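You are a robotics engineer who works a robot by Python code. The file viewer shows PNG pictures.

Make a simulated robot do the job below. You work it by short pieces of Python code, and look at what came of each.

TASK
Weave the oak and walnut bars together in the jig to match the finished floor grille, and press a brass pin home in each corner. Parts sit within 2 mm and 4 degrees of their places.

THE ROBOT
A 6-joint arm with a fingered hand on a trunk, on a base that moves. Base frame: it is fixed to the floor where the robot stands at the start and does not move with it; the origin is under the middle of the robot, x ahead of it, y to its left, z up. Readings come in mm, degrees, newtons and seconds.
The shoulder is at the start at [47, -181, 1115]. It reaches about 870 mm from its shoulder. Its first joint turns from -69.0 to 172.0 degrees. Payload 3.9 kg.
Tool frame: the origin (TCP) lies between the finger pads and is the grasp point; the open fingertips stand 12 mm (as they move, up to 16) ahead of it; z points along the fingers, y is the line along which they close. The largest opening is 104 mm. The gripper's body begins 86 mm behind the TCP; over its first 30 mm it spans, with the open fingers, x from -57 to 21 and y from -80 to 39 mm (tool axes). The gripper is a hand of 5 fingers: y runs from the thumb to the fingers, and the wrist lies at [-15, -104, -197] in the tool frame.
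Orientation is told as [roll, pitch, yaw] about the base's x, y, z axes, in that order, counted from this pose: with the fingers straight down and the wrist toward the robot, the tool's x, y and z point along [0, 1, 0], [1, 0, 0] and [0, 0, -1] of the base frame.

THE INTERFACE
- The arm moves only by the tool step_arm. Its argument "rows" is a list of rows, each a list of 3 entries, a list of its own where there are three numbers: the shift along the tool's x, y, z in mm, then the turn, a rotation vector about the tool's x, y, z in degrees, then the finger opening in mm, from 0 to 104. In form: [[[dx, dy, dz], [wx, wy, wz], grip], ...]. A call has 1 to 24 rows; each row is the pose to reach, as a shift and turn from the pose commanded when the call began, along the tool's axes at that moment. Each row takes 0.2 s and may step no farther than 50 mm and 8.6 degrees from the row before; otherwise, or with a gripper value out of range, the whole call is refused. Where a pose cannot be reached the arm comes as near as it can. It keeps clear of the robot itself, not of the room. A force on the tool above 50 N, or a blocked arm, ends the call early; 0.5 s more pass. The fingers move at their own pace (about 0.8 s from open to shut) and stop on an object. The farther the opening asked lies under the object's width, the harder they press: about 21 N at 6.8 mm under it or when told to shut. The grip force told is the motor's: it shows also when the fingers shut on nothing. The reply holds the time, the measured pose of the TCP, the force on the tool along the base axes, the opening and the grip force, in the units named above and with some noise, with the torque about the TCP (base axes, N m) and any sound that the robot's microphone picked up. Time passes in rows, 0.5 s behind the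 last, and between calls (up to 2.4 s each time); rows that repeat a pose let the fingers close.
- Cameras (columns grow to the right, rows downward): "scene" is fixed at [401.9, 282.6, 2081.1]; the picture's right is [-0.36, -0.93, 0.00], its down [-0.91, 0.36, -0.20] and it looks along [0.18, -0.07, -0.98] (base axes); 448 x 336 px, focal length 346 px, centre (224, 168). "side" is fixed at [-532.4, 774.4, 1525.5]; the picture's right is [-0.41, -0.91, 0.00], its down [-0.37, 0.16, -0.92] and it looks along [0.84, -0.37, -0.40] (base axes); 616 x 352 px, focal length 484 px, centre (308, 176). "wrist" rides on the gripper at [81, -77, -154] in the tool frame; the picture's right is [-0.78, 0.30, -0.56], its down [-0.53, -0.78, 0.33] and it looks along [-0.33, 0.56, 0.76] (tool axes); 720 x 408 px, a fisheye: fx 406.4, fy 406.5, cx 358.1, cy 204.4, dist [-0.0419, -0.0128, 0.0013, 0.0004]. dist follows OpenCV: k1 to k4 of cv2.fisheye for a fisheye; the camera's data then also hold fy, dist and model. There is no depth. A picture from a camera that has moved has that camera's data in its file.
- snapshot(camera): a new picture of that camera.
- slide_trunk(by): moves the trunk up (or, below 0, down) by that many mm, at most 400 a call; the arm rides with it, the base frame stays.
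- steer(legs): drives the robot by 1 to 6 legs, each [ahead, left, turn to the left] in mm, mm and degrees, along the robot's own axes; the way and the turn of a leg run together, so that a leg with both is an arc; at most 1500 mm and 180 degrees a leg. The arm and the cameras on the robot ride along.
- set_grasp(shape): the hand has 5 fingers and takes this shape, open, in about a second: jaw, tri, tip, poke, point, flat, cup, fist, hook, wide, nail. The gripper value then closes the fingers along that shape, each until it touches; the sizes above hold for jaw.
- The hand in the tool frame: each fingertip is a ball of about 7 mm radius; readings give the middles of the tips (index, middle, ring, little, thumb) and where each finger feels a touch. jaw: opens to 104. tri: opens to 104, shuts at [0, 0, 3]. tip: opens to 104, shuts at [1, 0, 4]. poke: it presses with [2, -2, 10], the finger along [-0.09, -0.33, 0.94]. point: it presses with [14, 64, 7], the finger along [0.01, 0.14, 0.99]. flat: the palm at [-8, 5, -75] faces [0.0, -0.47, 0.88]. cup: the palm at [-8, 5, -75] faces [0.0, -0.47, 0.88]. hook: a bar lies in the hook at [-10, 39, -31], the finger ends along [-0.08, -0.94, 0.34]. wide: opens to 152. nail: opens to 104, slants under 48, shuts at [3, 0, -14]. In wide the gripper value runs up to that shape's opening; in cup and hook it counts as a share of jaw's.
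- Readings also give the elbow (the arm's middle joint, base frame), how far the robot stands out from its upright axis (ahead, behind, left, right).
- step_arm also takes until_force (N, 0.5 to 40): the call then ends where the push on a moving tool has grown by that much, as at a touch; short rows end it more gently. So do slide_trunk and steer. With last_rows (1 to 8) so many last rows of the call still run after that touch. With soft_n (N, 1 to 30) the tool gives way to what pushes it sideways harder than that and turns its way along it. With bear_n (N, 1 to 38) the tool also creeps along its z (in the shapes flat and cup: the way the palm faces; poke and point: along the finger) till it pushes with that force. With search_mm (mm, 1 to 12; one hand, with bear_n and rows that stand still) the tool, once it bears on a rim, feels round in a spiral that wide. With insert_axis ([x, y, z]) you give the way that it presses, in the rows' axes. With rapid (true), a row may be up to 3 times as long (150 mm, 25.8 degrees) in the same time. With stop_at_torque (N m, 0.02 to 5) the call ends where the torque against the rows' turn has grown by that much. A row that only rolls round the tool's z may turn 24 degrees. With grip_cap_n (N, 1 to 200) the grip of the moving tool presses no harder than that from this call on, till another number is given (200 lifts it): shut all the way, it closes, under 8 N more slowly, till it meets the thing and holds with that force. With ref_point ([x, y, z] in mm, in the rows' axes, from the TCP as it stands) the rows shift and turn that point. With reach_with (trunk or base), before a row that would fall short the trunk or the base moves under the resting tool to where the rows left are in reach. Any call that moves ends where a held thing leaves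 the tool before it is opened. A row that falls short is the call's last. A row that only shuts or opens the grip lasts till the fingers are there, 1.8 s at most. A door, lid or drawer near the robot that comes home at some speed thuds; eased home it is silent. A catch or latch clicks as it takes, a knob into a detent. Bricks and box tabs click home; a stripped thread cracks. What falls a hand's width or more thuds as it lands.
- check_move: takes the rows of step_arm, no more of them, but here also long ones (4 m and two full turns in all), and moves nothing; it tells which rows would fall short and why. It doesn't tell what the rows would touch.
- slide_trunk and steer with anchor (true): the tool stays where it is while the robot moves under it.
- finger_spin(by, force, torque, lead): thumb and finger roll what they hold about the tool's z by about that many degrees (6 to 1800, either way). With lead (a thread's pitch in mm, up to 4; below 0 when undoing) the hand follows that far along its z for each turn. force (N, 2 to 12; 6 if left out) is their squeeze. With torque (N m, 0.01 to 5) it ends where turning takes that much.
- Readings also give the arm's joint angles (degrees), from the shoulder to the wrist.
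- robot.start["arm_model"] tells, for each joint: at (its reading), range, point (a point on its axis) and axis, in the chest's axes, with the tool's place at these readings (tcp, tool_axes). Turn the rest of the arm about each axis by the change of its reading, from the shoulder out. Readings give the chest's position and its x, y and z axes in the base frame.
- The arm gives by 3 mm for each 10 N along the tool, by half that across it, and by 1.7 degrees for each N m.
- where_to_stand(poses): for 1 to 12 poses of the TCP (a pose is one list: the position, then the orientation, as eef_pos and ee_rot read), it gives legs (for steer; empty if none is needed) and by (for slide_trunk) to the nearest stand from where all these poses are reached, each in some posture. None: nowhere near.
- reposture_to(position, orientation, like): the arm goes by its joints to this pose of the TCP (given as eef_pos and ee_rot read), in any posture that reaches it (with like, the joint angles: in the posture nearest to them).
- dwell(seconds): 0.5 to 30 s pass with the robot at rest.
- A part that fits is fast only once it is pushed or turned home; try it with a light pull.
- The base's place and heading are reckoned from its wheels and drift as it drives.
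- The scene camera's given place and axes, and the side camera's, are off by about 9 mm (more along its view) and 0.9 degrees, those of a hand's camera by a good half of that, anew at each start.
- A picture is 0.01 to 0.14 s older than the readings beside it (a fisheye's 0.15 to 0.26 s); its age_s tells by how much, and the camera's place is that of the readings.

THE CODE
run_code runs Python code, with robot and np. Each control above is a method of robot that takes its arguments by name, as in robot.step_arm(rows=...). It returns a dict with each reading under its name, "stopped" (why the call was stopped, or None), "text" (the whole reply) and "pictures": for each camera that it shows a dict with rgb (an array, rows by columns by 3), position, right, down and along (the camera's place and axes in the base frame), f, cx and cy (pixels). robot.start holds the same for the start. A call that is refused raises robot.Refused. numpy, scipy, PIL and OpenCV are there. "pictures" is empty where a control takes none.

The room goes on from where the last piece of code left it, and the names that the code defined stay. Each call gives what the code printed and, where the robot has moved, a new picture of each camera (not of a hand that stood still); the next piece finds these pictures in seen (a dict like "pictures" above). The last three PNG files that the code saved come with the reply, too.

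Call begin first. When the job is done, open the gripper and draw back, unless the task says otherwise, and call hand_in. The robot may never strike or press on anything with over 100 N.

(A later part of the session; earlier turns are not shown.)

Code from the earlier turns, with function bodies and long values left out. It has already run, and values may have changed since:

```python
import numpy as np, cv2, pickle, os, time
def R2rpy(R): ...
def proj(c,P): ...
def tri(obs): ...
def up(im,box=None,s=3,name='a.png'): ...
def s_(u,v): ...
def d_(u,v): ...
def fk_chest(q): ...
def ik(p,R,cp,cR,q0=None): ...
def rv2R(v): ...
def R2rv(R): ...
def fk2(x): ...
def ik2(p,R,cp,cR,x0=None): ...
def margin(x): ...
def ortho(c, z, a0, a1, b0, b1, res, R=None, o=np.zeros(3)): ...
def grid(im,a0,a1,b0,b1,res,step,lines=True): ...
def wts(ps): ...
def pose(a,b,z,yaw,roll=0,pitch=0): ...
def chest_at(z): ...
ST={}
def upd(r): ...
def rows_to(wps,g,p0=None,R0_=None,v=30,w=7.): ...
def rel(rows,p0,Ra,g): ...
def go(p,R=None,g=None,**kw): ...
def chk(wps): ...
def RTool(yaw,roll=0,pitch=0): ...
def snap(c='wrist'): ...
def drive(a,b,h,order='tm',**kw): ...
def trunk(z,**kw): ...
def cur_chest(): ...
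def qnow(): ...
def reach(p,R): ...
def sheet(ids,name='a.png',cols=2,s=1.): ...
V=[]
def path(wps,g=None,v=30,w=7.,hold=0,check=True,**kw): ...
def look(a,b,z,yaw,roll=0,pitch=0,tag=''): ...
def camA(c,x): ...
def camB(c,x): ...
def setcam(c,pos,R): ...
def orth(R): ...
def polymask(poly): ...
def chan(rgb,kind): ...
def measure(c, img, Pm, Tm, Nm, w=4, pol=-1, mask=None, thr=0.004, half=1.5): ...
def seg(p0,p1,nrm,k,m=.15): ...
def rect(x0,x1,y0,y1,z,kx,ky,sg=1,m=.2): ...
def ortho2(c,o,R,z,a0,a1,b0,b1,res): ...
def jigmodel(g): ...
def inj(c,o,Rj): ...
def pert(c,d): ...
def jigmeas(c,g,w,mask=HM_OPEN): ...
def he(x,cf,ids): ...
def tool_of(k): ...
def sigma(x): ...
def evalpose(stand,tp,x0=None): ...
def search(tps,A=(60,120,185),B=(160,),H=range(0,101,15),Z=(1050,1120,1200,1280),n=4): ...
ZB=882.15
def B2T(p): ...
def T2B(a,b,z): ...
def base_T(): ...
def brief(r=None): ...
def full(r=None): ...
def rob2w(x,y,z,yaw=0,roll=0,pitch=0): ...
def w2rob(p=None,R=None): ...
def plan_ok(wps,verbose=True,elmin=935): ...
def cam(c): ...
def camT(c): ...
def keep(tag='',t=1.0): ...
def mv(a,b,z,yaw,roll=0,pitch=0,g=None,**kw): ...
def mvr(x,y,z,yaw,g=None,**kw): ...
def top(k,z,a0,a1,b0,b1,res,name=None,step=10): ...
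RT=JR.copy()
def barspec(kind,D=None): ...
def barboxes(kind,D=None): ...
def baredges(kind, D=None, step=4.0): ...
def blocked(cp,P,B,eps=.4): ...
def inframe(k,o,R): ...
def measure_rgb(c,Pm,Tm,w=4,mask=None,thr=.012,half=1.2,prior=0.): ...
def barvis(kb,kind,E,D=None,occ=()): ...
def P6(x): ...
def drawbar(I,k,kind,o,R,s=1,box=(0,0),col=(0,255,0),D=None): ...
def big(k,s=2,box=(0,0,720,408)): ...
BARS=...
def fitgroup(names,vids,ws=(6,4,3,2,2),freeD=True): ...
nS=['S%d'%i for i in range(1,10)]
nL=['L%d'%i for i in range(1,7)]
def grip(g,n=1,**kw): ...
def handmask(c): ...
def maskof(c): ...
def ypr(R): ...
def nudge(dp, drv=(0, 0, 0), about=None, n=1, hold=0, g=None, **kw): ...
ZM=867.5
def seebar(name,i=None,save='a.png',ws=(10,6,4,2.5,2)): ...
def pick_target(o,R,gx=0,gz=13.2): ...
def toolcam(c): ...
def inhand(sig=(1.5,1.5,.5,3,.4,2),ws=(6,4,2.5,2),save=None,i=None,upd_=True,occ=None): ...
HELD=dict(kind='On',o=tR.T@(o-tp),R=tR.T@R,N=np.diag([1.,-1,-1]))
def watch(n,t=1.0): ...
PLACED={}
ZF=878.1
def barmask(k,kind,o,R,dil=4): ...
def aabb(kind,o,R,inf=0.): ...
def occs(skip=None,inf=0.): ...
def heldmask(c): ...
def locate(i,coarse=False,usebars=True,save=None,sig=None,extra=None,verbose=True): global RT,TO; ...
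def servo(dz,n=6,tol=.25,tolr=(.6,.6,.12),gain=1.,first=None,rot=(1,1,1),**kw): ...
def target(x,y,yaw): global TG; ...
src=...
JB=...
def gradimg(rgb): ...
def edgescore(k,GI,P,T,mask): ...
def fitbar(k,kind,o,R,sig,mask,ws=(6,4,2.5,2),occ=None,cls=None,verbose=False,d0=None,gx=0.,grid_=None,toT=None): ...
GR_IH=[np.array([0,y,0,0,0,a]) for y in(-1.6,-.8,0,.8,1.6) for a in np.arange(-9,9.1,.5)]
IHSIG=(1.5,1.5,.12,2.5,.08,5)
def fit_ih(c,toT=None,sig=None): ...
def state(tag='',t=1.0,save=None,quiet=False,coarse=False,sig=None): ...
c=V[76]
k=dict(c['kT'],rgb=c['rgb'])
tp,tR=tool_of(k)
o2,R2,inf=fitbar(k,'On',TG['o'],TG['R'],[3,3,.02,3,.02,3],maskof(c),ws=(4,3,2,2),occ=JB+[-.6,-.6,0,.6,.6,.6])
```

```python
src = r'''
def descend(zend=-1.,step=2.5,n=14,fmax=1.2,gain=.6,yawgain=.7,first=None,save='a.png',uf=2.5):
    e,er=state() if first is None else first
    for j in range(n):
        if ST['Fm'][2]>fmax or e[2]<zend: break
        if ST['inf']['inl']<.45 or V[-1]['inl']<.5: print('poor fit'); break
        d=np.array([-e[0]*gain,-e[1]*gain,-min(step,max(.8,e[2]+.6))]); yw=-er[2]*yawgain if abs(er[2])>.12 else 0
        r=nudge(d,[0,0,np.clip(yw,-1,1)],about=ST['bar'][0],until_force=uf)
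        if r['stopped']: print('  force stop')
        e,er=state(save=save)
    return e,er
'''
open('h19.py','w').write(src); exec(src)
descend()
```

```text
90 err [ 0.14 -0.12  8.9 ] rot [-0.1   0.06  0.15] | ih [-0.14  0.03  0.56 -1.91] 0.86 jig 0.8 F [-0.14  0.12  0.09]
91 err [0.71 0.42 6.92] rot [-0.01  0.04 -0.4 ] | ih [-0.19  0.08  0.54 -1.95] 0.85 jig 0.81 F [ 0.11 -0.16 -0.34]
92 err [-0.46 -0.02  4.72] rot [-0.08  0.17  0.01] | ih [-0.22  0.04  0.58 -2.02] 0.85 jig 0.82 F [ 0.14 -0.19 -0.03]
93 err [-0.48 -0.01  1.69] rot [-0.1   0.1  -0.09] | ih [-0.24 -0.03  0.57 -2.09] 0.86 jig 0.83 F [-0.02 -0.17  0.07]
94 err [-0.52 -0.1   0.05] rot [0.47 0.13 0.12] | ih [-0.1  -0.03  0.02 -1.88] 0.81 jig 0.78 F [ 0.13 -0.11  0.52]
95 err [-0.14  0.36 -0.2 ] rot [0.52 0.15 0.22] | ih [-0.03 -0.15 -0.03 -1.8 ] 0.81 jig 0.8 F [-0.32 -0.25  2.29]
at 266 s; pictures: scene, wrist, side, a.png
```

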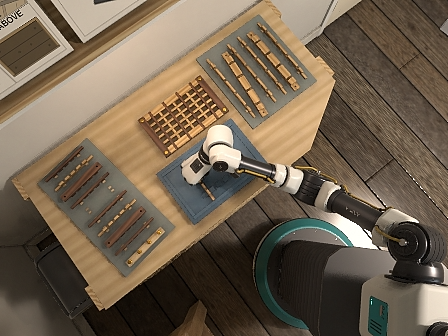

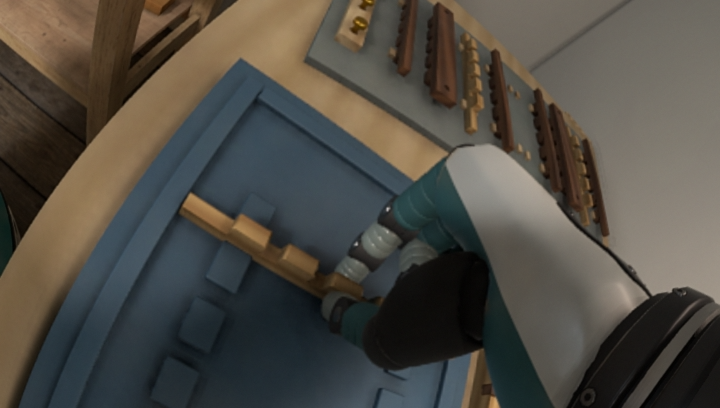

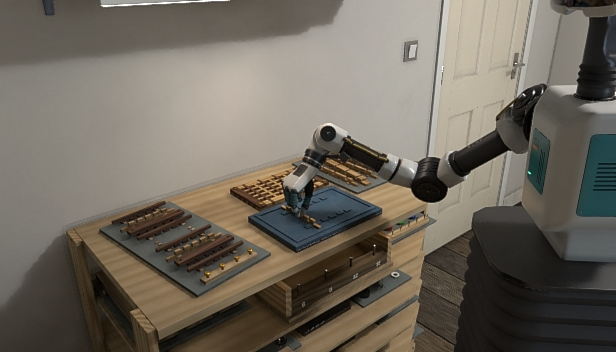

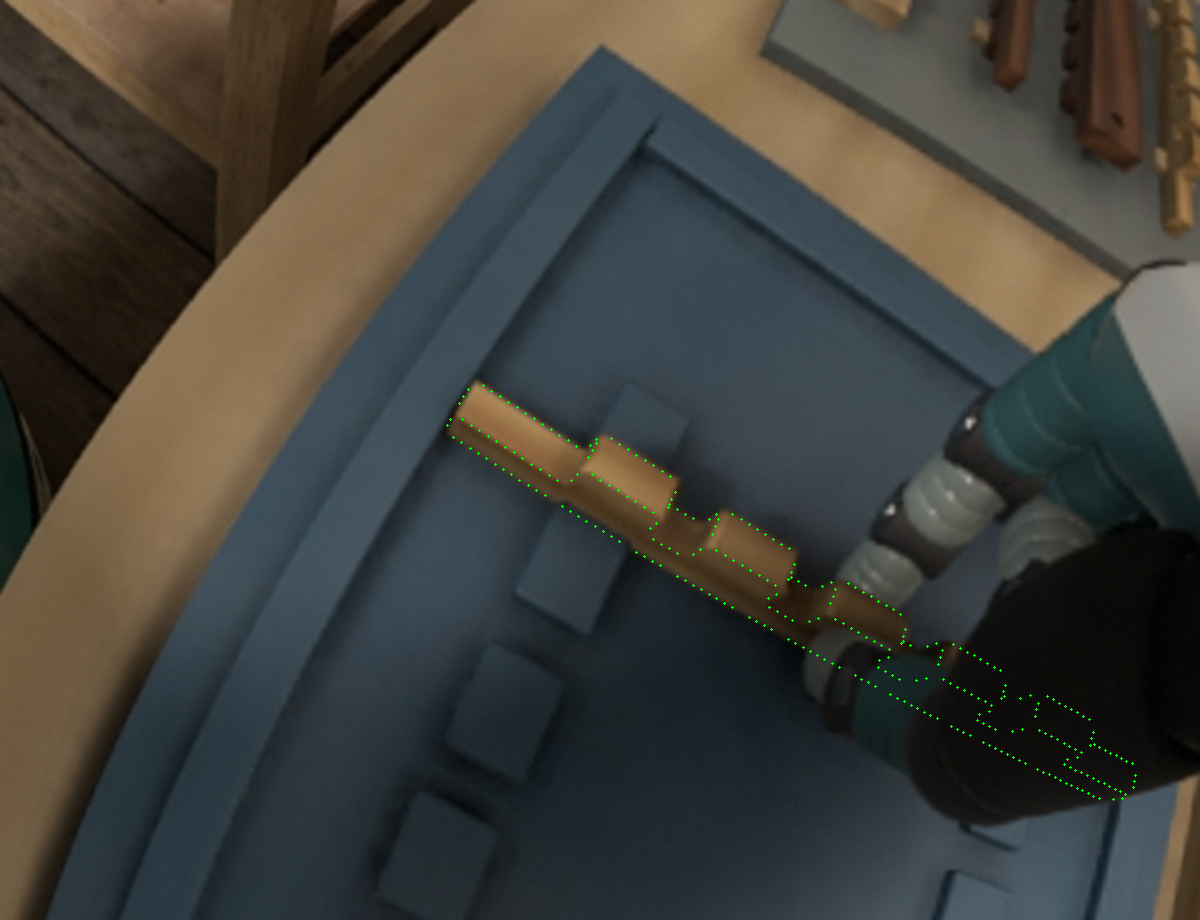

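```python
src = r'''
def release(g=22,up_=35):
    r=grip(g); r=upd(robot.dwell(seconds=.5)); brief(r); HELD['kind']=None
    r=nudge([0,0,up_],n=3)
def checkbars(ids,names,save='a.png',sig=(2,2,3,3,2,1.5),store=True):
    out={}
    for i in ids:
        c=V[i]; hold={n:PLACED.pop(n) for n in names}
        ex=np.zeros((408,720),bool)
        for n,(kd,o,R) in hold.items(): ex|=barmask(camT(c),kd,o,R,3)
        k=locate(i,verbose=False,extra=ex); PLACED.update(hold); c['kT']={a:b for a,b in k.items() if a!='rgb'}
    for n in names:
        kd,o0,R0_=PLACED[n]; o0n,R0n=NOM[n]; oc=np.concatenate([JB+[-.6,-.6,0,.6,.6,.6],occs(n,.6)])
        res=[]
        for sg in (np.array(sig,float),np.array([2,2,.02,.02,.02,1.5])):
            d=np.zeros(6); E=baredges(kd,step=3.); ob=np.r_[o0[:2],o0n[2]]; Rb=rv2R([0,0,np.radians(ypr(R0_)[0])])
            pose=lambda d:(ob+Rb@d[:3],Rb@rv2R(np.radians(d[3:])))
            for w in (5,3,2,2):
                ms=[]; on,Rn=pose(d)
                for i in ids:
                    k=dict(V[i]['kT'],rgb=V[i]['rgb']); kb=inframe(k,on,Rn); vis,fa,fb=barvis(kb,kd,E)
                    vis&=(((np.abs(fa)>.15)&(np.abs(fb)>.15))|((fa<0)&(fb>.3)))&~blocked(k['position'],E[:,:3]@Rn.T+on,oc,eps=0)
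                    uv,nn,st,ok=measure_rgb(kb,E[:,:3],E[:,3:6],w=w,mask=maskof(V[i])); ok&=vis; ms.append((k,E[ok,:3],uv[ok],nn[ok]))
                def r_(d):
                    on,Rn=pose(d); return np.concatenate([((proj(k,P@Rn.T+on)-uv)*nn).sum(1) for k,P,uv,nn in ms])
                for it in range(5):
                    r=r_(d); J=np.stack([(r_(d+np.eye(6)[j]*1e-2)-r)/1e-2 for j in range(6)],1); wt=1/(1+(r/(max(.35,w/5) if it else w))**2)/.36
                    d=d-np.linalg.solve(J.T@(J*wt[:,None])+np.diag(1/sg**2),J.T@(wt*r)+d/sg**2)
            on,Rn=pose(d); res.append((on,Rn,len(r),np.mean(np.abs(r_(d))<.6)))
        f=lambda t:'%s rot %s n%d %.2f'%(t[0]-o0n,np.degrees(R2rv(t[1]@R0n.T)),t[2],t[3])
        print(n,'free',f(res[0]),'| flat',(res[1][0]-o0n)[:2],round(np.degrees(R2rv(res[1][1]@R0n.T))[2],2),round(res[1][3],2))
        if store and res[1][3]>.55: PLACED[n]=(kd,res[1][0],res[1][1])
    if save:
        i=ids[-1]; k=dict(V[i]['kT'],rgb=V[i]['rgb']); I=big(k,2.5,(0,0,480,408))
        for n in names: drawbar(I,k,*PLACED[n],2.5)
        I.save(save)
NOM={}
def placed(name,kind):
    NOM[name]=(TG['o'].copy(),TG['R'].copy()); PLACED[name]=(kind,TG['o'].copy(),TG['R'].copy())
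'''
open('h20.py','w').write(src); exec(src)
release(); placed('O+60','On')
i1=look(700,60,935,70); i2=look(690,30,935,35)
checkbars([i1,i2],['O+60'])
```

```text
t 267.6 T [656.43 128.43 894.1 ] rpy [ 2.   -2.5  89.96] F [-0.    0.32 -0.7 ] M [-0.03 -0.01  0.03] w 20.2 ff 0.0 stop None {'mean force': [0.07, -0.16, 0.2]}
O+60 free [ 0.3   0.15 -0.13] rot [ 0.43 -0.1   0.24] n387 0.89 | flat [0.27 0.01] 0.28 0.88
at 273 s; pictures: scene, wrist, side, a.png
```

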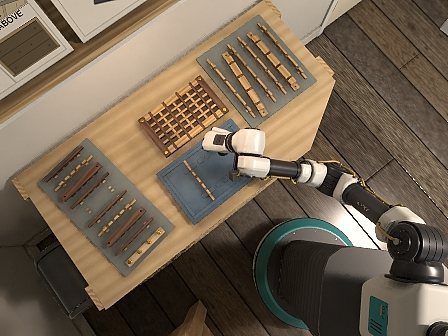

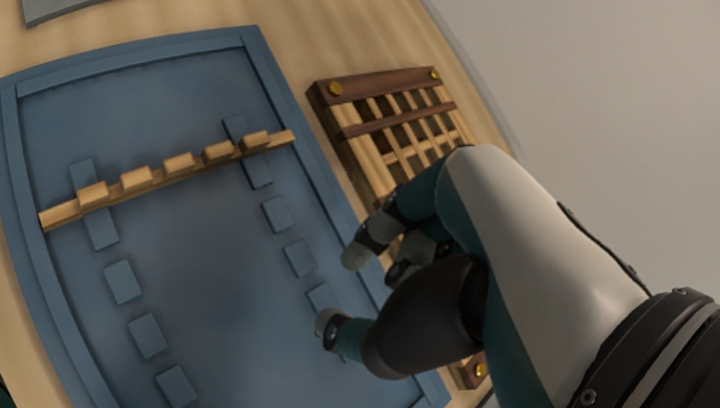

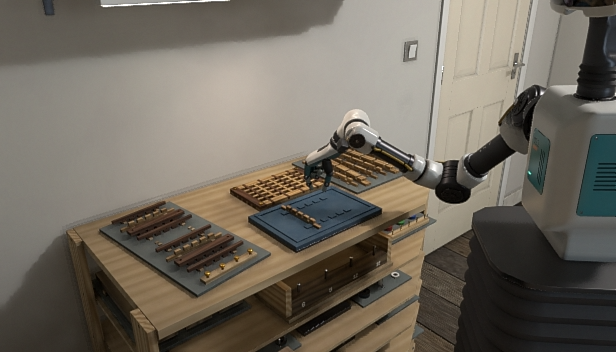

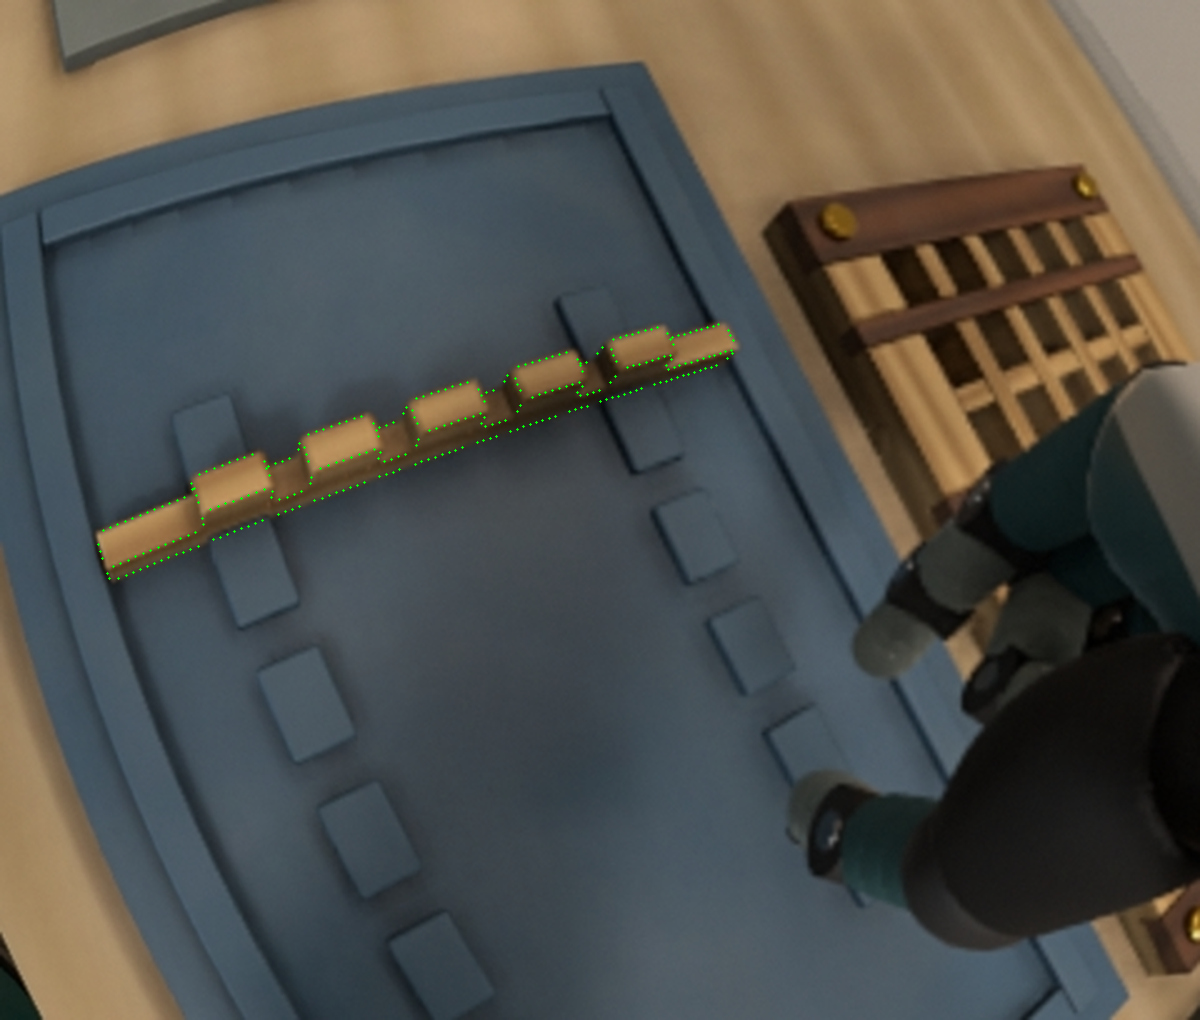

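```python
src = r'''
GONE=set()
def trayshift(i,group,rng=15):
    c=V[i]; k=camT(c); GI=gradimg(c['rgb']); m=maskof(c); Ps=[];Ts=[]
    for n in group:
        if n in GONE: continue
        kind,x=BARS[n]; o,R=P6([x[0],x[1],ZM,x[3],0,0]); E=baredges(kind,step=4.); vis,fa,fb=barvis(inframe(k,o,R),kind,E); E=E[vis&(E[:,12]!=5)]
        Ps.append(E[:,:3]@R.T+o); Ts.append(E[:,3:6]@R.T)
    Pq=np.concatenate(Ps); Tq=np.concatenate(Ts); u=proj(k,Pq); ok=(u[:,0]>10)&(u[:,0]<500)&(u[:,1]>10)&(u[:,1]<398); Pq=Pq[ok]; Tq=Tq[ok]; cen=Pq.mean(0)
    def sc(dx,dy,a): Rz=rv2R([0,0,np.radians(a)]); return edgescore(k,GI,(Pq-cen)@Rz.T+cen+[dx,dy,0],Tq@Rz.T,m)
    L=[(sc(dx,dy,0),dx,dy,0) for dx in np.arange(-rng,rng+.1,1.) for dy in np.arange(-rng,rng+.1,1.)]; L.sort(reverse=True); med=np.median([l[0] for l in L]); b=L[0]
    L=[(sc(b[1]+dx,b[2]+dy,a),b[1]+dx,b[2]+dy,a) for dx in np.arange(-2,2.1,.5) for dy in np.arange(-2,2.1,.5) for a in np.arange(-1.5,1.6,.5)]; L.sort(reverse=True); b=L[0]
    print('tray shift',np.array(b),'median',round(med,3))
    Rz=rv2R([0,0,np.radians(b[3])])
    out={}
    for n in group:
        kind,x=BARS[n]; p=Rz@(np.array([x[0],x[1],cen[2]])-cen)+cen+[b[1],b[2],0]; out[n]=[p[0],p[1],ZM,x[3]+b[3]]
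    return out
def seebar(name,x,i=None,save='a.png',ws=(4,2.5,2,2),flip=False):
    i=keep(name) if i is None else i; c=V[i]; k=camT(c); kind=BARS[name][0]; o,R=P6([x[0],x[1],ZM,x[3],0,0])
    gr=[np.array([a,b,0,0,0,0]) for a in np.arange(-3,3.1,1) for b in np.arange(-3,3.1,.75)]
    o,R,inf=fitbar(k,kind,o,R,[5,5,.8,.05,.05,2],maskof(c),ws=ws,grid_=gr); tp,tR=tool_of(k)
    print(name,'view',i,'bar',o,round(ypr(R)[0],2),'n',inf['n'],inf['inl'],'tool',tp,R2rpy(tR))
    if save:
        box=(0,40,480,408); I=big(k,2.2,box); drawbar(I,k,kind,o,R,2.2,box[:2]); I.save(save)
    if inf['inl']<.5: raise RuntimeError('poor bar fit')
    return o,R,tp,tR
def approach(name,gx=0.,gz=13.2,gopen=None,hover=928):
    kind,x=BARS[name]; group=nS if name[0]=='S' else nL; x=list(x)
    if name[0]=='L': x[3]+=180
    gopen=gopen or (24 if kind[1]=='n' else 40)
    o,R=P6([x[0],x[1],ZM,x[3],0,0]); t=o+R@[gx,0,0]
    mv(t[0],t[1],hover,x[3]-90,g=gopen)
    i=keep(name); x=trayshift(i,group)[name]
    if name[0]=='L': x[3]+=180
    o,R,tp,tR=seebar(name,x,i=i)
    PK.update(name=name,kind=kind,gx=gx,gz=gz,o=o,R=R,tp=tp,tR=tR)
def pk_err():
    o,R,tp,tR=PK['o'],PK['R'],PK['tp'],PK['tR']; Rt=R@np.diag([1.,-1,-1]); t=o+R@np.array([PK['gx']-.6,0,PK['gz']+3.6])
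    return t-tp,np.degrees(R2rv(Rt@tR.T))
def pk_see():
    x=[PK['o'][0],PK['o'][1],ZM,ypr(PK['R'])[0]]; o,R,tp,tR=seebar(PK['name'],x); PK.update(o=o,R=R,tp=tp,tR=tR)
def lower():
    d,rv=pk_err(); r=nudge(d+[0,0,20],rv,n=2); pk_see()
    d,rv=pk_err(); r=nudge(d+[0,0,1],rv,n=3,until_force=3)
    if r['stopped']: raise RuntimeError(r['stopped'])
    for it in range(4):
        pk_see(); d,rv=pk_err(); print('   left',d,rv)
        if np.abs(d).max()<.6 and np.abs(rv).max()<.4 or it==3: break
        r=nudge(d*.9,rv*.9,until_force=3)
def close(g=None,cap=200):
    kind=PK['kind']; w=8 if kind[1]=='n' else 24
    o,R,tp,tR=PK['o'],PK['R'],PK['tp'],PK['tR']
    HELD.clear(); HELD.update(kind=kind,a=(tR.T@(o-tp),tR.T@R),o=tR.T@(o-tp),R=tR.T@R,N=np.diag([1.,-1,-1]),gx=PK['gx'],name=PK['name'])
    grip(w+5,2,grip_cap_n=cap); r=grip(w-4 if g is None else g,1); r=upd(robot.dwell(seconds=.5)); brief(); GONE.add(PK['name'])
def watch(n=1,t=1.0,save=None,sig=None):
    for j in range(n):
        i=keep('w',t); c=V[i]; o,R,inf=fit_ih(c,sig=sig)
        print(ST['r']['time_s'],'ih',inf['d'],inf['n'],inf['inl'],c['tips'][0],c['tips'][4],c['w'],ST['r']['finger_force'],'F',RT.T@np.array(c['F']))
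    if save:
        k=toolcam(c); box=(0,40,480,408); I=big(k,2.2,box); drawbar(I,k,HELD['kind'],o,R,2.2,box[:2]); I.save(save)
PK={}
'''
open('h21.py','w').write(src); exec(src)
GONE.add('S5')
for st_ in [(20,70,60,1240),(20,40,62,1240),(0,100,55,1240),(40,40,65,1240)]:
    print(st_,[evalpose(st_,(719,426,z,8.5))[2] for z in (885,950)])
mvr(560,-400,960,-20)
drive(20,60,60,'tm'); full()
approach('S7')
```

```text
(20, 70, 60, 1240) [{'m': 35, 'j': 1, 'sg': 59, 'body': 99, 'tab': 117}, {'m': 36, 'j': 1, 'sg': 69, 'body': 107, 'tab': 130}]
(20, 40, 62, 1240) [{'m': 30, 'j': 2, 'sg': 41, 'body': 111, 'tab': 143}, {'m': 36, 'j': 1, 'sg': 56, 'body': 116, 'tab': 151}]
(0, 100, 55, 1240) [{'m': 33, 'j': 1, 'sg': 49, 'body': 102, 'tab': 133}, {'m': 33, 'j': 1, 'sg': 62, 'body': 107, 'tab': 143}]
(40, 40, 65, 1240) [{'m': 37, 'j': 1, 'sg': 65, 'body': 99, 'tab': 106}, {'m': 35, 'j': 4, 'sg': 74, 'body': 108, 'tab': 120}]
t 277.2 T [646.61 348.05 957.8 ] rpy [ 0.2   0.2  40.45] F [-0.44 -0.07  1.2 ] M [ 0.   -0.02  0.  ] w 20.1 ff 0.0 stop None 
  q [32.2, 24.1, 0.0, 95.5, 12.3, -90.4, 18.5] base [22.85 58.73 60.45] cz 1240.3 elbow [395.12  77.03 993.9 ]
tray shift [ 0.17 10.5  -4.   -0.5 ] median 0.109
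S7 view 98 bar [728.26 422.77 867.64] 98.02 n 132 0.8 tool [719.84 427.   927.86] [0.07 0.16 8.58]
at 280 s; pictures: scene, wrist, side, a.png
```

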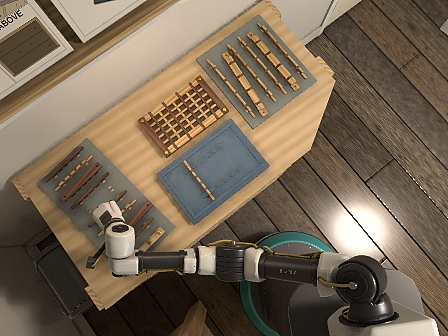

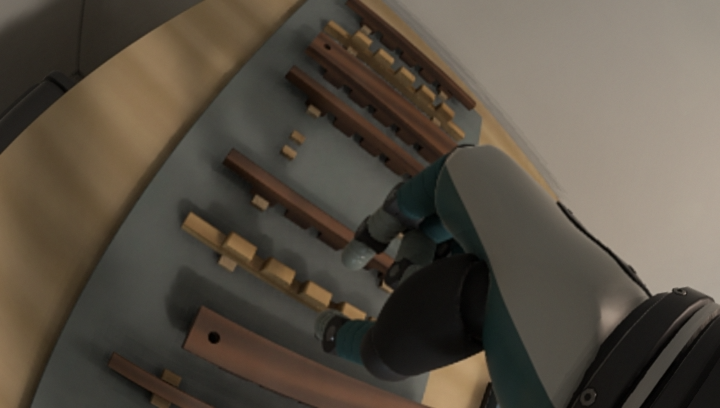

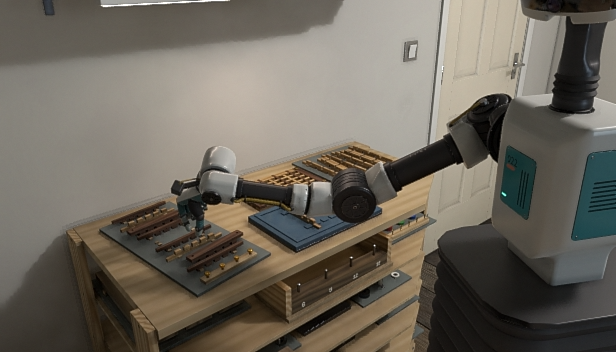

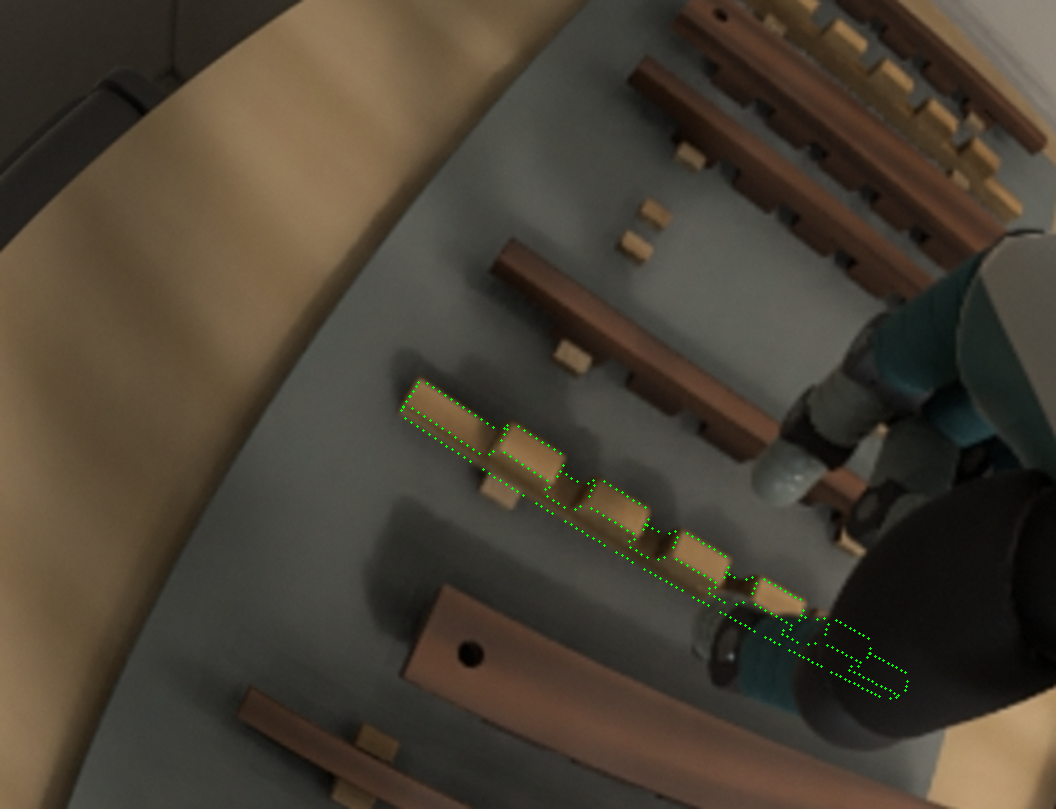

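```python
for n,x in trayshift(len(V)-1,nS).items(): BARS[n]=(BARS[n][0],x)
lower(); close(); watch(1)
r=nudge([0,0,14],n=4); watch(8,1.0,save='a.png')
```

```text
tray shift [ 0.17 10.5  -4.   -0.5 ] median 0.109
S7 view 99 bar [728.14 424.15 868.28] 98.03 n 126 0.86 tool [728.92 423.47 905.73] [-0.21  0.03  8.1 ]
S7 view 100 bar [728.41 423.72 868.62] 98.07 n 128 0.77 tool [728.9  422.56 885.8 ] [ 0.17 -0.35  8.08]
   left [-0.4   0.57 -0.38] [-0.21  0.31 -0.01]
t 287.1 T [727.19 422.21 884.3 ] rpy [ 0.2  -0.3   8.05] F [0.28 0.54 0.6 ] M [-0.01 -0.03 -0.04] w 9.3 ff 17.3 stop None {'mean force': [-0.46, -0.28, -0.05], 'touch': [[0.6, 4.3, 1.9], None, None, None, [1.6, -4.8, 2.2]]}
288.1 ih [-0.15 -1.39  0.02  4.55 -0.    0.  ] 99 0.79 [0.3, 7.6, 3.8] [1.7, -9.8, 1.4] 9.6 17.2 F [0.04 0.13 0.02]
290.1 ih [-0.36 -1.38  0.04  4.83  0.    1.5 ] 104 0.7 [2.5, 8.2, 3.3] [0.1, -9.4, 2.1] 9.6 17.3 F [ 0.22  0.04 -0.04]
291.1 ih [-0.34 -1.43  0.05  4.99  0.    1.64] 103 0.72 [2.5, 8.2, 3.3] [0.1, -9.4, 2.1] 9.6 17.1 F [-0.1   0.19 -0.13]
292.1 ih [-0.38 -1.25  0.04  4.41  0.    1.93] 101 0.71 [1.0, 7.3, 2.1] [0.1, -9.4, 2.1] 9.8 18.4 F [-0.03  0.08 -0.26]
293.1 ih [-0.4  -1.24  0.04  4.53  0.01  1.9 ] 102 0.71 [1.0, 7.3, 2.1] [0.1, -9.4, 2.1] 9.8 18.1 F [ 0.35  0.35 -0.03]
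294.1 ih [-0.41 -1.26  0.04  4.47  0.    1.93] 103 0.74 [1.0, 7.3, 2.1] [0.1, -9.4, 2.1] 9.8 17.4 F [-0.1   0.31 -0.04]
295.1 ih [-0.29 -0.87  0.03  3.89  0.01  3.88] 97 0.69 [1.9, 6.4, 1.9] [0.1, -9.4, 2.1] 9.5 17.0 F [-0.21 -0.19 -0.22]
296.1 ih [-0.1  -1.67  0.02  3.03  0.01  8.58] 56 0.48 [4.2, 7.0, 1.2] [-1.1, -10.9, 1.9] 9.4 15.9 F [-0.06 -0.12 -0.18]
297.1 ih [ 0.63 -0.3   0.03  0.   -0.01 -3.17] 98 0.67 [3.5, 6.2, 1.9] [1.9, -11.0, 2.7] 8.5 14.0 F [-0.19 -0.17 -0.3 ]
at 297 s; pictures: scene, wrist, side, a.png
```

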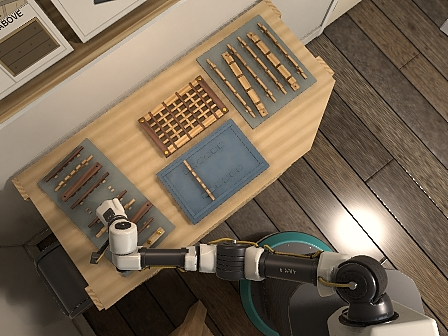

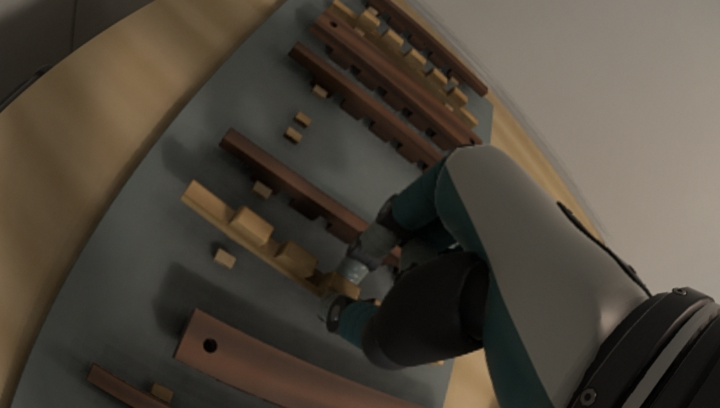

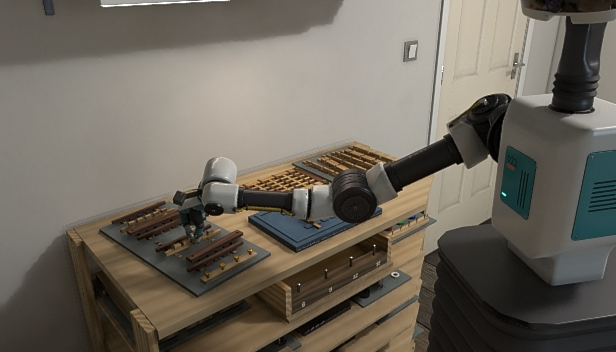

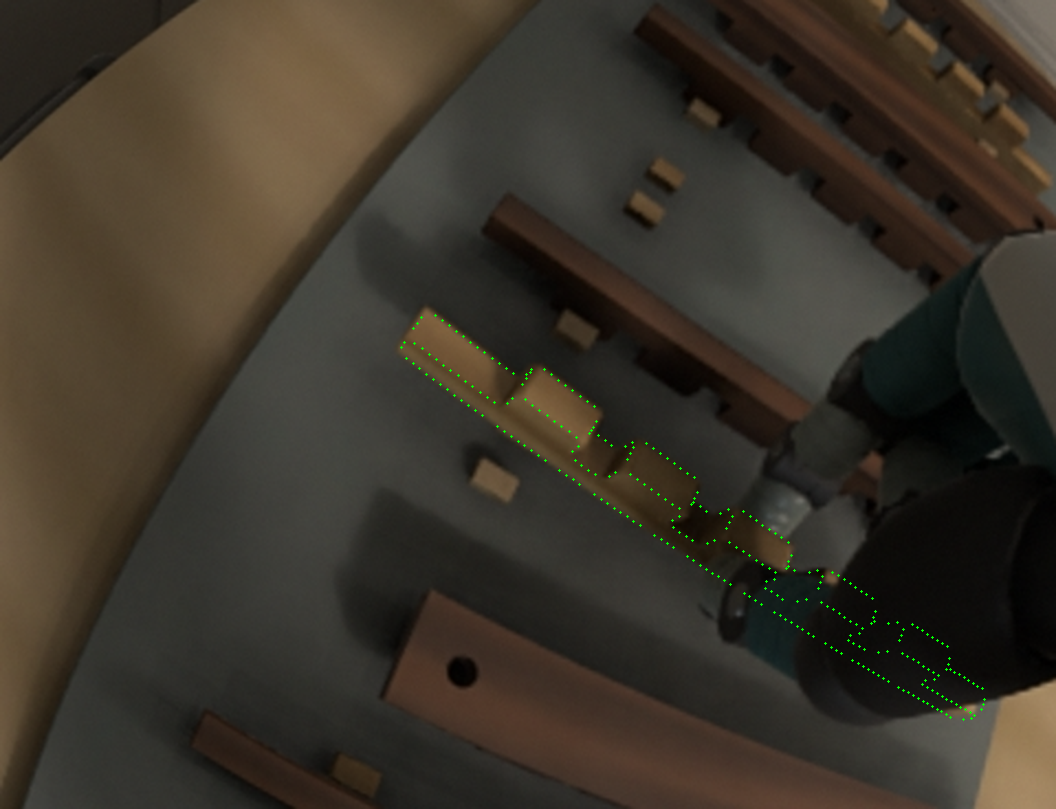

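```python
watch(14,1.0,save='a.png')
```

```text
298.1 ih [ 0.05 -0.03  0.02 -0.85 -0.01 -3.23] 99 0.75 [3.5, 6.2, 1.9] [1.8, -10.6, 2.5] 9.3 16.4 F [ 0.02  0.22 -0.51]
299.1 ih [-0.2   0.39 -0.03 -1.29 -0.01 11.48] 81 0.49 [4.4, 5.8, 1.9] [-0.6, -10.8, 1.9] 8.9 16.9 F [-0.12 -0.14  0.09]
300.1 ih [ 0.74 -0.28  0.02 -0.54 -0.01 -9.19] 96 0.72 [1.8, 5.7, 2.8] [4.2, -11.7, 2.3] 9.4 16.8 F [ 0.1   0.15 -0.41]
301.1 ih [ 0.64 -0.23  0.02  0.89 -0.01 -2.48] 101 0.7 [3.4, 6.0, 2.5] [2.0, -10.8, 2.4] 9.4 15.9 F [ 0.06 -0.12 -0.02]
302.1 ih [ 1.08 -0.41 -0.    1.84 -0.01  0.6 ] 97 0.73 [3.4, 6.0, 2.5] [2.0, -10.8, 2.4] 9.4 16.3 F [-0.1   0.26 -0.17]
303.1 ih [ 1.14 -0.41 -0.    1.84 -0.01  0.6 ] 99 0.69 [3.4, 6.0, 2.5] [2.0, -10.8, 2.4] 9.4 16.1 F [-0.16 -0.15 -0.14]
304.1 ih [ 1.11 -0.4   0.    1.68 -0.01 -0.08] 101 0.68 [3.0, 6.0, 2.1] [2.0, -10.8, 2.4] 9.1 16.3 F [-0.06  0.22 -0.01]
305.1 ih [ 1.37 -0.97  0.02 -2.85 -0.01 -9.19] 74 0.43 [3.0, 6.0, 2.1] [4.0, -10.9, 3.3] 9.2 16.0 F [-0.07  0.26 -0.14]
306.1 ih [ 0.29  0.12  0.01 -1.84 -0.01  3.21] 97 0.71 [2.7, 6.0, 1.8] [3.8, -10.8, 1.9] 9.7 18.4 F [ 0.15 -0.   -0.37]
307.1 ih [  0.47  -0.03  -0.    -3.49  -0.   -10.08] 90 0.71 [2.7, 6.0, 1.8] [3.1, -10.4, 3.0] 9.7 17.0 F [ 0.33  0.21 -0.12]
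308.1 ih [-0.16 -0.34  0.04 -0.89 -0.01 -3.01] 97 0.77 [2.7, 6.0, 1.8] [1.1, -11.3, 1.8] 9.0 16.8 F [ 0.2  -0.37 -0.08]
309.1 ih [-1.18  0.51  0.    1.32  0.    3.24] 30 0.5 [3.3, 5.4, 1.4] [-3.1, -9.8, 2.2] 7.3 12.2 F [-0.03 -0.1  -0.38]
310.1 ih [-0.47 -0.07  0.   -3.06  0.   -9.6 ] 97 0.71 [1.4, 6.2, 2.1] [1.9, -11.1, 3.5] 8.2 12.3 F [ 0.07  0.19 -0.14]
311.1 ih [-0.   -0.23  0.03  1.52 -0.01  1.79] 105 0.75 [1.4, 5.5, 3.4] [0.8, -11.8, 3.2] 7.3 9.3 F [-0.1  -0.09 -0.3 ]
at 311 s; pictures: scene, wrist, side, a.png
```

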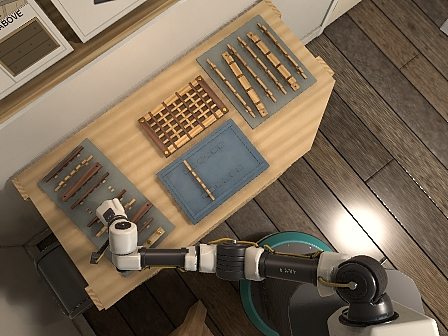

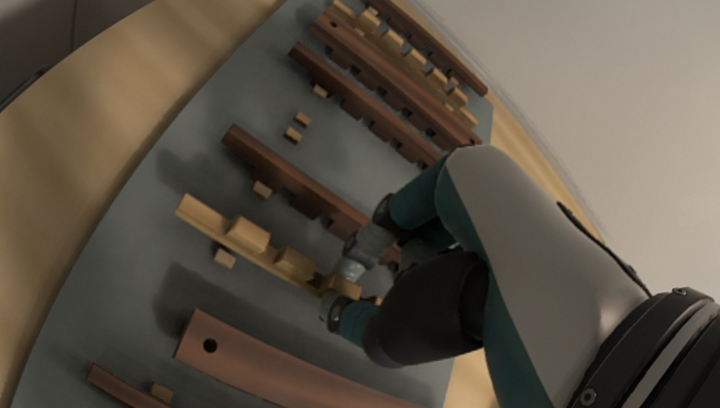

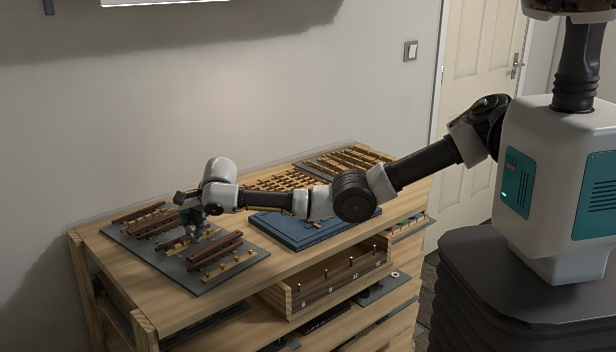

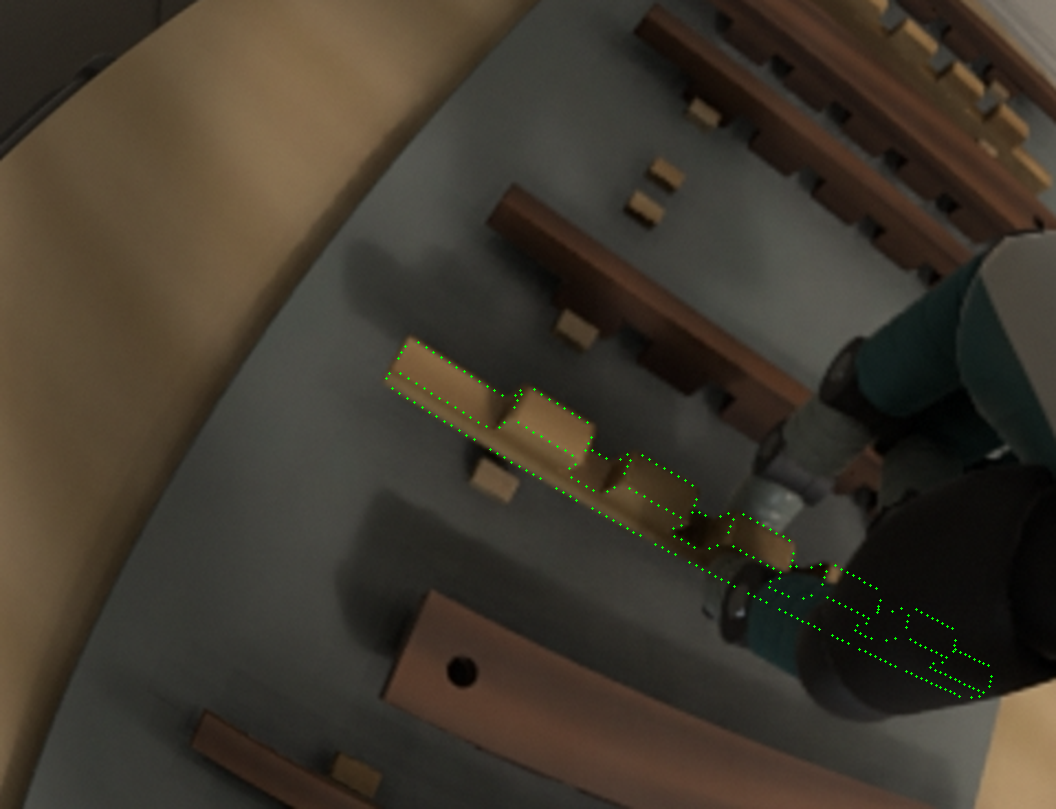

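```python
r=nudge([0,0,12],n=2,g=0,grip_cap_n=7); brief()
watch(12,1.0,save='a.png')
```

```text
t 311.9 T [727.51 421.9  909.8 ] rpy [ 0.2  -0.3   8.05] F [-0.05 -1.14  1.3 ] M [0.04 0.01 0.  ] w 7.8 ff 7.6 stop None {'touch': [[2.8, 2.7, 3.3], None, None, None, [1.9, -6.7, 2.3]]}
312.9 ih [-1.4  -0.39  0.01 -0.72  0.01 -3.21] 106 0.74 [1.1, 6.6, 3.1] [0.8, -11.8, 3.2] 8.1 6.5 F [ 0.11  0.04 -0.29]
313.9 ih [-1.43 -0.42  0.02 -0.63  0.01 -3.19] 107 0.74 [1.1, 6.6, 3.1] [0.8, -11.8, 3.2] 8.1 6.5 F [-0.02  0.11 -0.31]
314.9 ih [-1.46 -0.4   0.02 -0.79  0.01 -3.17] 106 0.72 [1.1, 6.6, 3.1] [0.8, -11.8, 3.2] 8.1 7.0 F [ 0.1  -0.22 -0.36]
315.9 ih [-1.43 -0.39  0.02 -0.8   0.01 -3.19] 106 0.71 [1.1, 6.6, 3.1] [0.8, -11.8, 3.2] 8.1 7.0 F [-0.26 -0.05 -0.05]
316.9 ih [-1.42 -0.43  0.01 -0.59  0.01 -3.2 ] 105 0.71 [1.1, 6.6, 3.1] [0.8, -11.8, 3.2] 8.1 7.1 F [-0.22  0.26 -0.19]
317.9 ih [-1.42 -0.41  0.01 -0.78  0.01 -3.19] 106 0.75 [1.1, 6.6, 3.1] [0.8, -11.8, 3.2] 8.1 7.6 F [-0.11 -0.16 -0.09]
318.9 ih [-1.99 -0.24  0.01  1.13  0.02  2.08] 103 0.71 [1.1, 6.6, 3.1] [0.3, -10.5, 2.5] 9.4 7.2 F [-0.12 -0.19 -0.11]
319.9 ih [-1.9  -0.29  0.01 -0.29  0.01  1.5 ] 102 0.76 [1.1, 6.6, 3.1] [-0.5, -11.6, 3.3] 8.1 6.9 F [ 0.26  0.01 -0.16]
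320.9 ih [-1.93 -0.3   0.02 -0.02  0.01  1.46] 103 0.77 [1.1, 6.6, 3.1] [-0.5, -11.6, 3.3] 7.0 6.8 F [ 0.25  0.11 -0.23]
321.9 ih [-1.35 -0.21 -0.01 -2.62  0.01 -1.9 ] 99 0.78 [1.1, 6.6, 3.1] [1.6, -10.8, 3.5] 6.5 6.5 F [ 0.05 -0.16 -0.34]
322.9 ih [-1.32 -0.2  -0.01 -2.9   0.01 -1.88] 100 0.79 [1.1, 6.6, 3.1] [1.6, -10.8, 3.5] 6.5 6.9 F [ 0.11 -0.08 -0.04]
323.9 ih [-1.36 -0.21 -0.01 -2.69  0.01 -1.88] 99 0.76 [1.1, 6.6, 3.1] [1.6, -10.8, 3.5] 6.5 6.9 F [ 0.14 -0.15 -0.08]
at 324 s; pictures: scene, wrist, side, a.png
```

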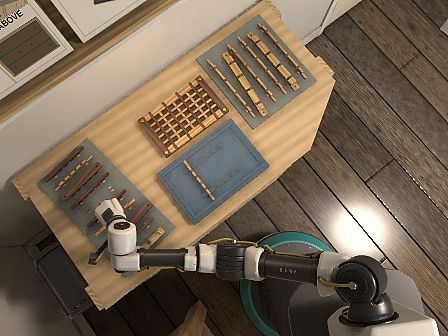

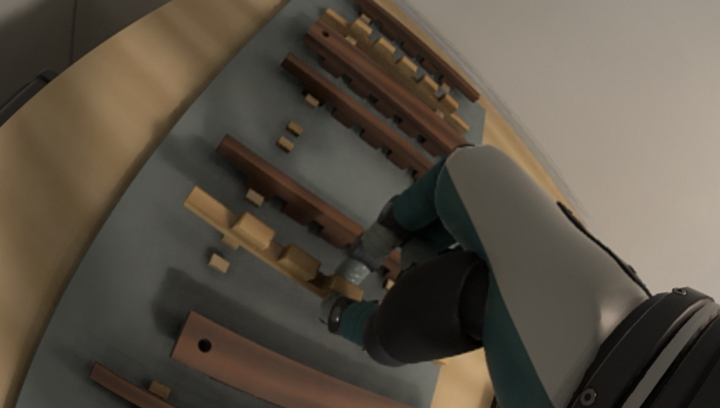

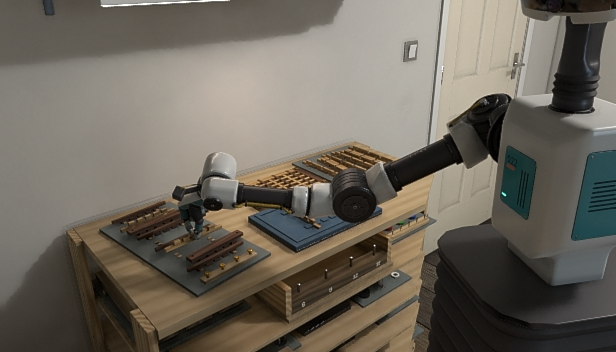

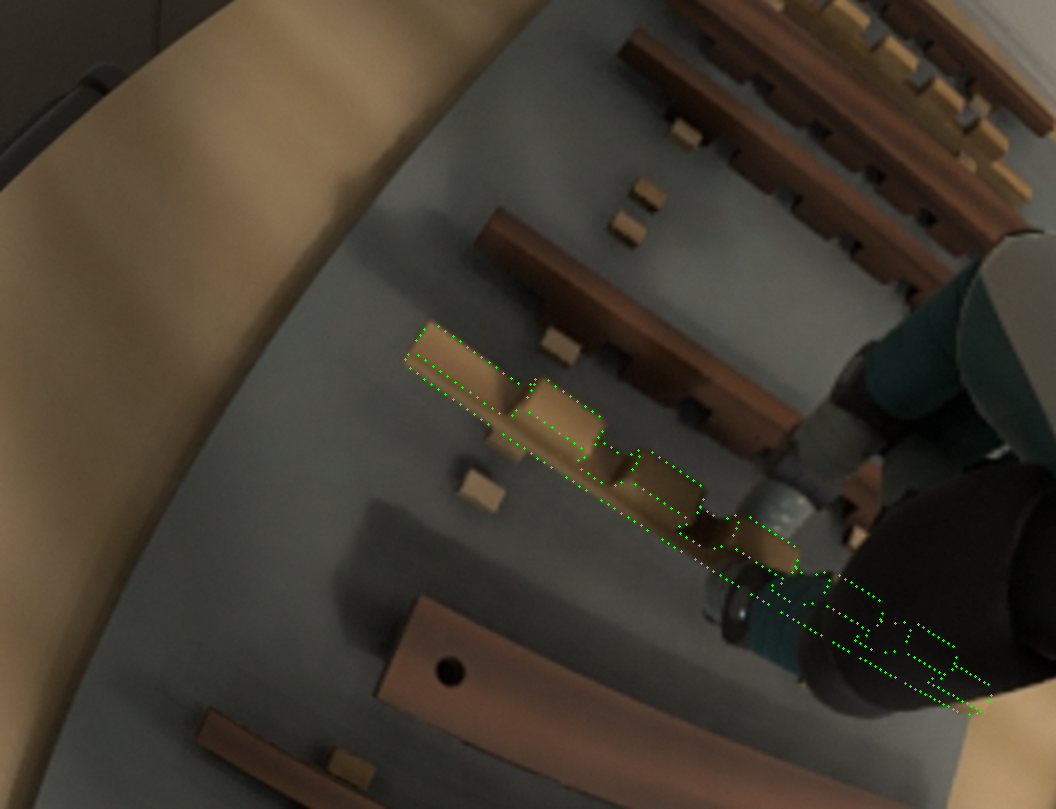

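```python
r=grip(0,2,grip_cap_n=4); brief()
watch(16,1.5,save='a.png')
```

```text
t 324.8 T [727.48 421.8  909.3 ] rpy [ 0.2  -0.3   8.05] F [0.25 0.13 0.2 ] M [ 0.    0.   -0.04] w 6.6 ff 3.9 stop None {'mean force': [0.01, -0.01, -0.09], 'touch': [[0.9, 2.7, 3.2], None, None, None, [-0.4, -5.3, 2.8]]}
326.3 ih [-1.5  -0.76 -0.01  2.4   0.02 -2.71] 103 0.74 [1.7, 8.1, 3.7] [-0.3, -11.8, 3.4] 6.6 4.2 F [ 0.42 -0.03  0.09]
327.8 ih [-1.54 -0.77 -0.02  2.42  0.01 -2.72] 101 0.7 [1.7, 8.1, 3.7] [-0.3, -11.8, 3.4] 6.6 4.2 F [-0.04  0.19 -0.43]
329.3 ih [-1.56 -0.73 -0.01  2.4   0.01 -2.73] 104 0.73 [1.7, 8.1, 3.7] [-0.3, -11.8, 3.4] 6.6 4.1 F [ 0.11  0.07 -0.31]
330.8 ih [-1.68 -0.69 -0.02  1.42  0.02 -0.64] 104 0.68 [1.7, 8.1, 3.7] [-0.3, -11.8, 3.4] 5.7 3.8 F [ 0.14  0.02 -0.14]
332.3 ih [-1.71 -0.72 -0.02  1.33  0.02 -0.33] 105 0.7 [1.7, 8.1, 3.7] [-0.3, -11.8, 3.4] 5.7 3.7 F [-0.21 -0.2  -0.13]
333.8 ih [-1.71 -0.71 -0.02  1.35  0.02 -0.34] 105 0.71 [1.7, 8.1, 3.7] [-0.3, -11.8, 3.4] 5.7 4.4 F [ 0.09  0.23 -0.37]
335.3 ih [-1.54 -0.89 -0.    3.63  0.02 -3.28] 104 0.71 [1.7, 8.1, 3.7] [0.9, -10.9, 2.8] 7.6 4.6 F [ 0.23 -0.02 -0.1 ]
336.8 ih [-1.6  -0.81 -0.01  2.97  0.02 -2.68] 102 0.74 [1.7, 8.1, 3.7] [0.3, -10.2, 2.6] 6.5 3.7 F [0.11 0.03 0.1 ]
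338.3 ih [-1.7  -0.75 -0.02  2.39  0.01 -0.98] 104 0.75 [1.7, 8.1, 3.7] [0.3, -10.2, 2.6] 6.5 4.5 F [ 0.1   0.03 -0.07]
339.8 ih [-1.72 -0.76 -0.02  2.44  0.01 -0.98] 104 0.75 [1.7, 8.1, 3.7] [0.3, -10.2, 2.6] 6.5 3.7 F [ 0.02 -0.04 -0.01]
341.3 ih [-1.69 -0.76 -0.02  2.31  0.02 -0.95] 104 0.74 [1.7, 8.1, 3.7] [0.3, -10.2, 2.6] 6.5 3.9 F [-0.05 -0.02 -0.26]
342.8 ih [-1.71 -0.77 -0.02  2.29  0.02 -0.96] 104 0.76 [1.7, 8.1, 3.7] [0.3, -10.2, 2.6] 6.5 4.7 F [-0.07  0.   -0.02]
344.3 ih [-1.67 -0.73 -0.01  2.36  0.02 -1.  ] 102 0.74 [1.7, 8.1, 3.7] [0.3, -10.2, 2.6] 6.5 3.9 F [-0.09  0.13 -0.09]
345.8 ih [-1.7  -0.73 -0.02  2.18  0.02 -0.97] 104 0.74 [1.7, 8.1, 3.7] [0.3, -10.2, 2.6] 6.5 4.1 F [-0.21 -0.06  0.07]
347.3 ih [-1.69 -0.73 -0.02  2.25  0.02 -0.98] 104 0.73 [1.7, 8.1, 3.7] [0.3, -10.2, 2.6] 6.5 3.1 F [ 0.07 -0.12 -0.15]
348.8 ih [-1.41 -0.71 -0.02  1.58  0.01 -3.85] 105 0.72 [1.7, 8.1, 3.7] [0.7, -11.2, 2.7] 6.0 4.1 F [ 0.07 -0.04 -0.49]
at 349 s; pictures: scene, wrist, side, a.png
```

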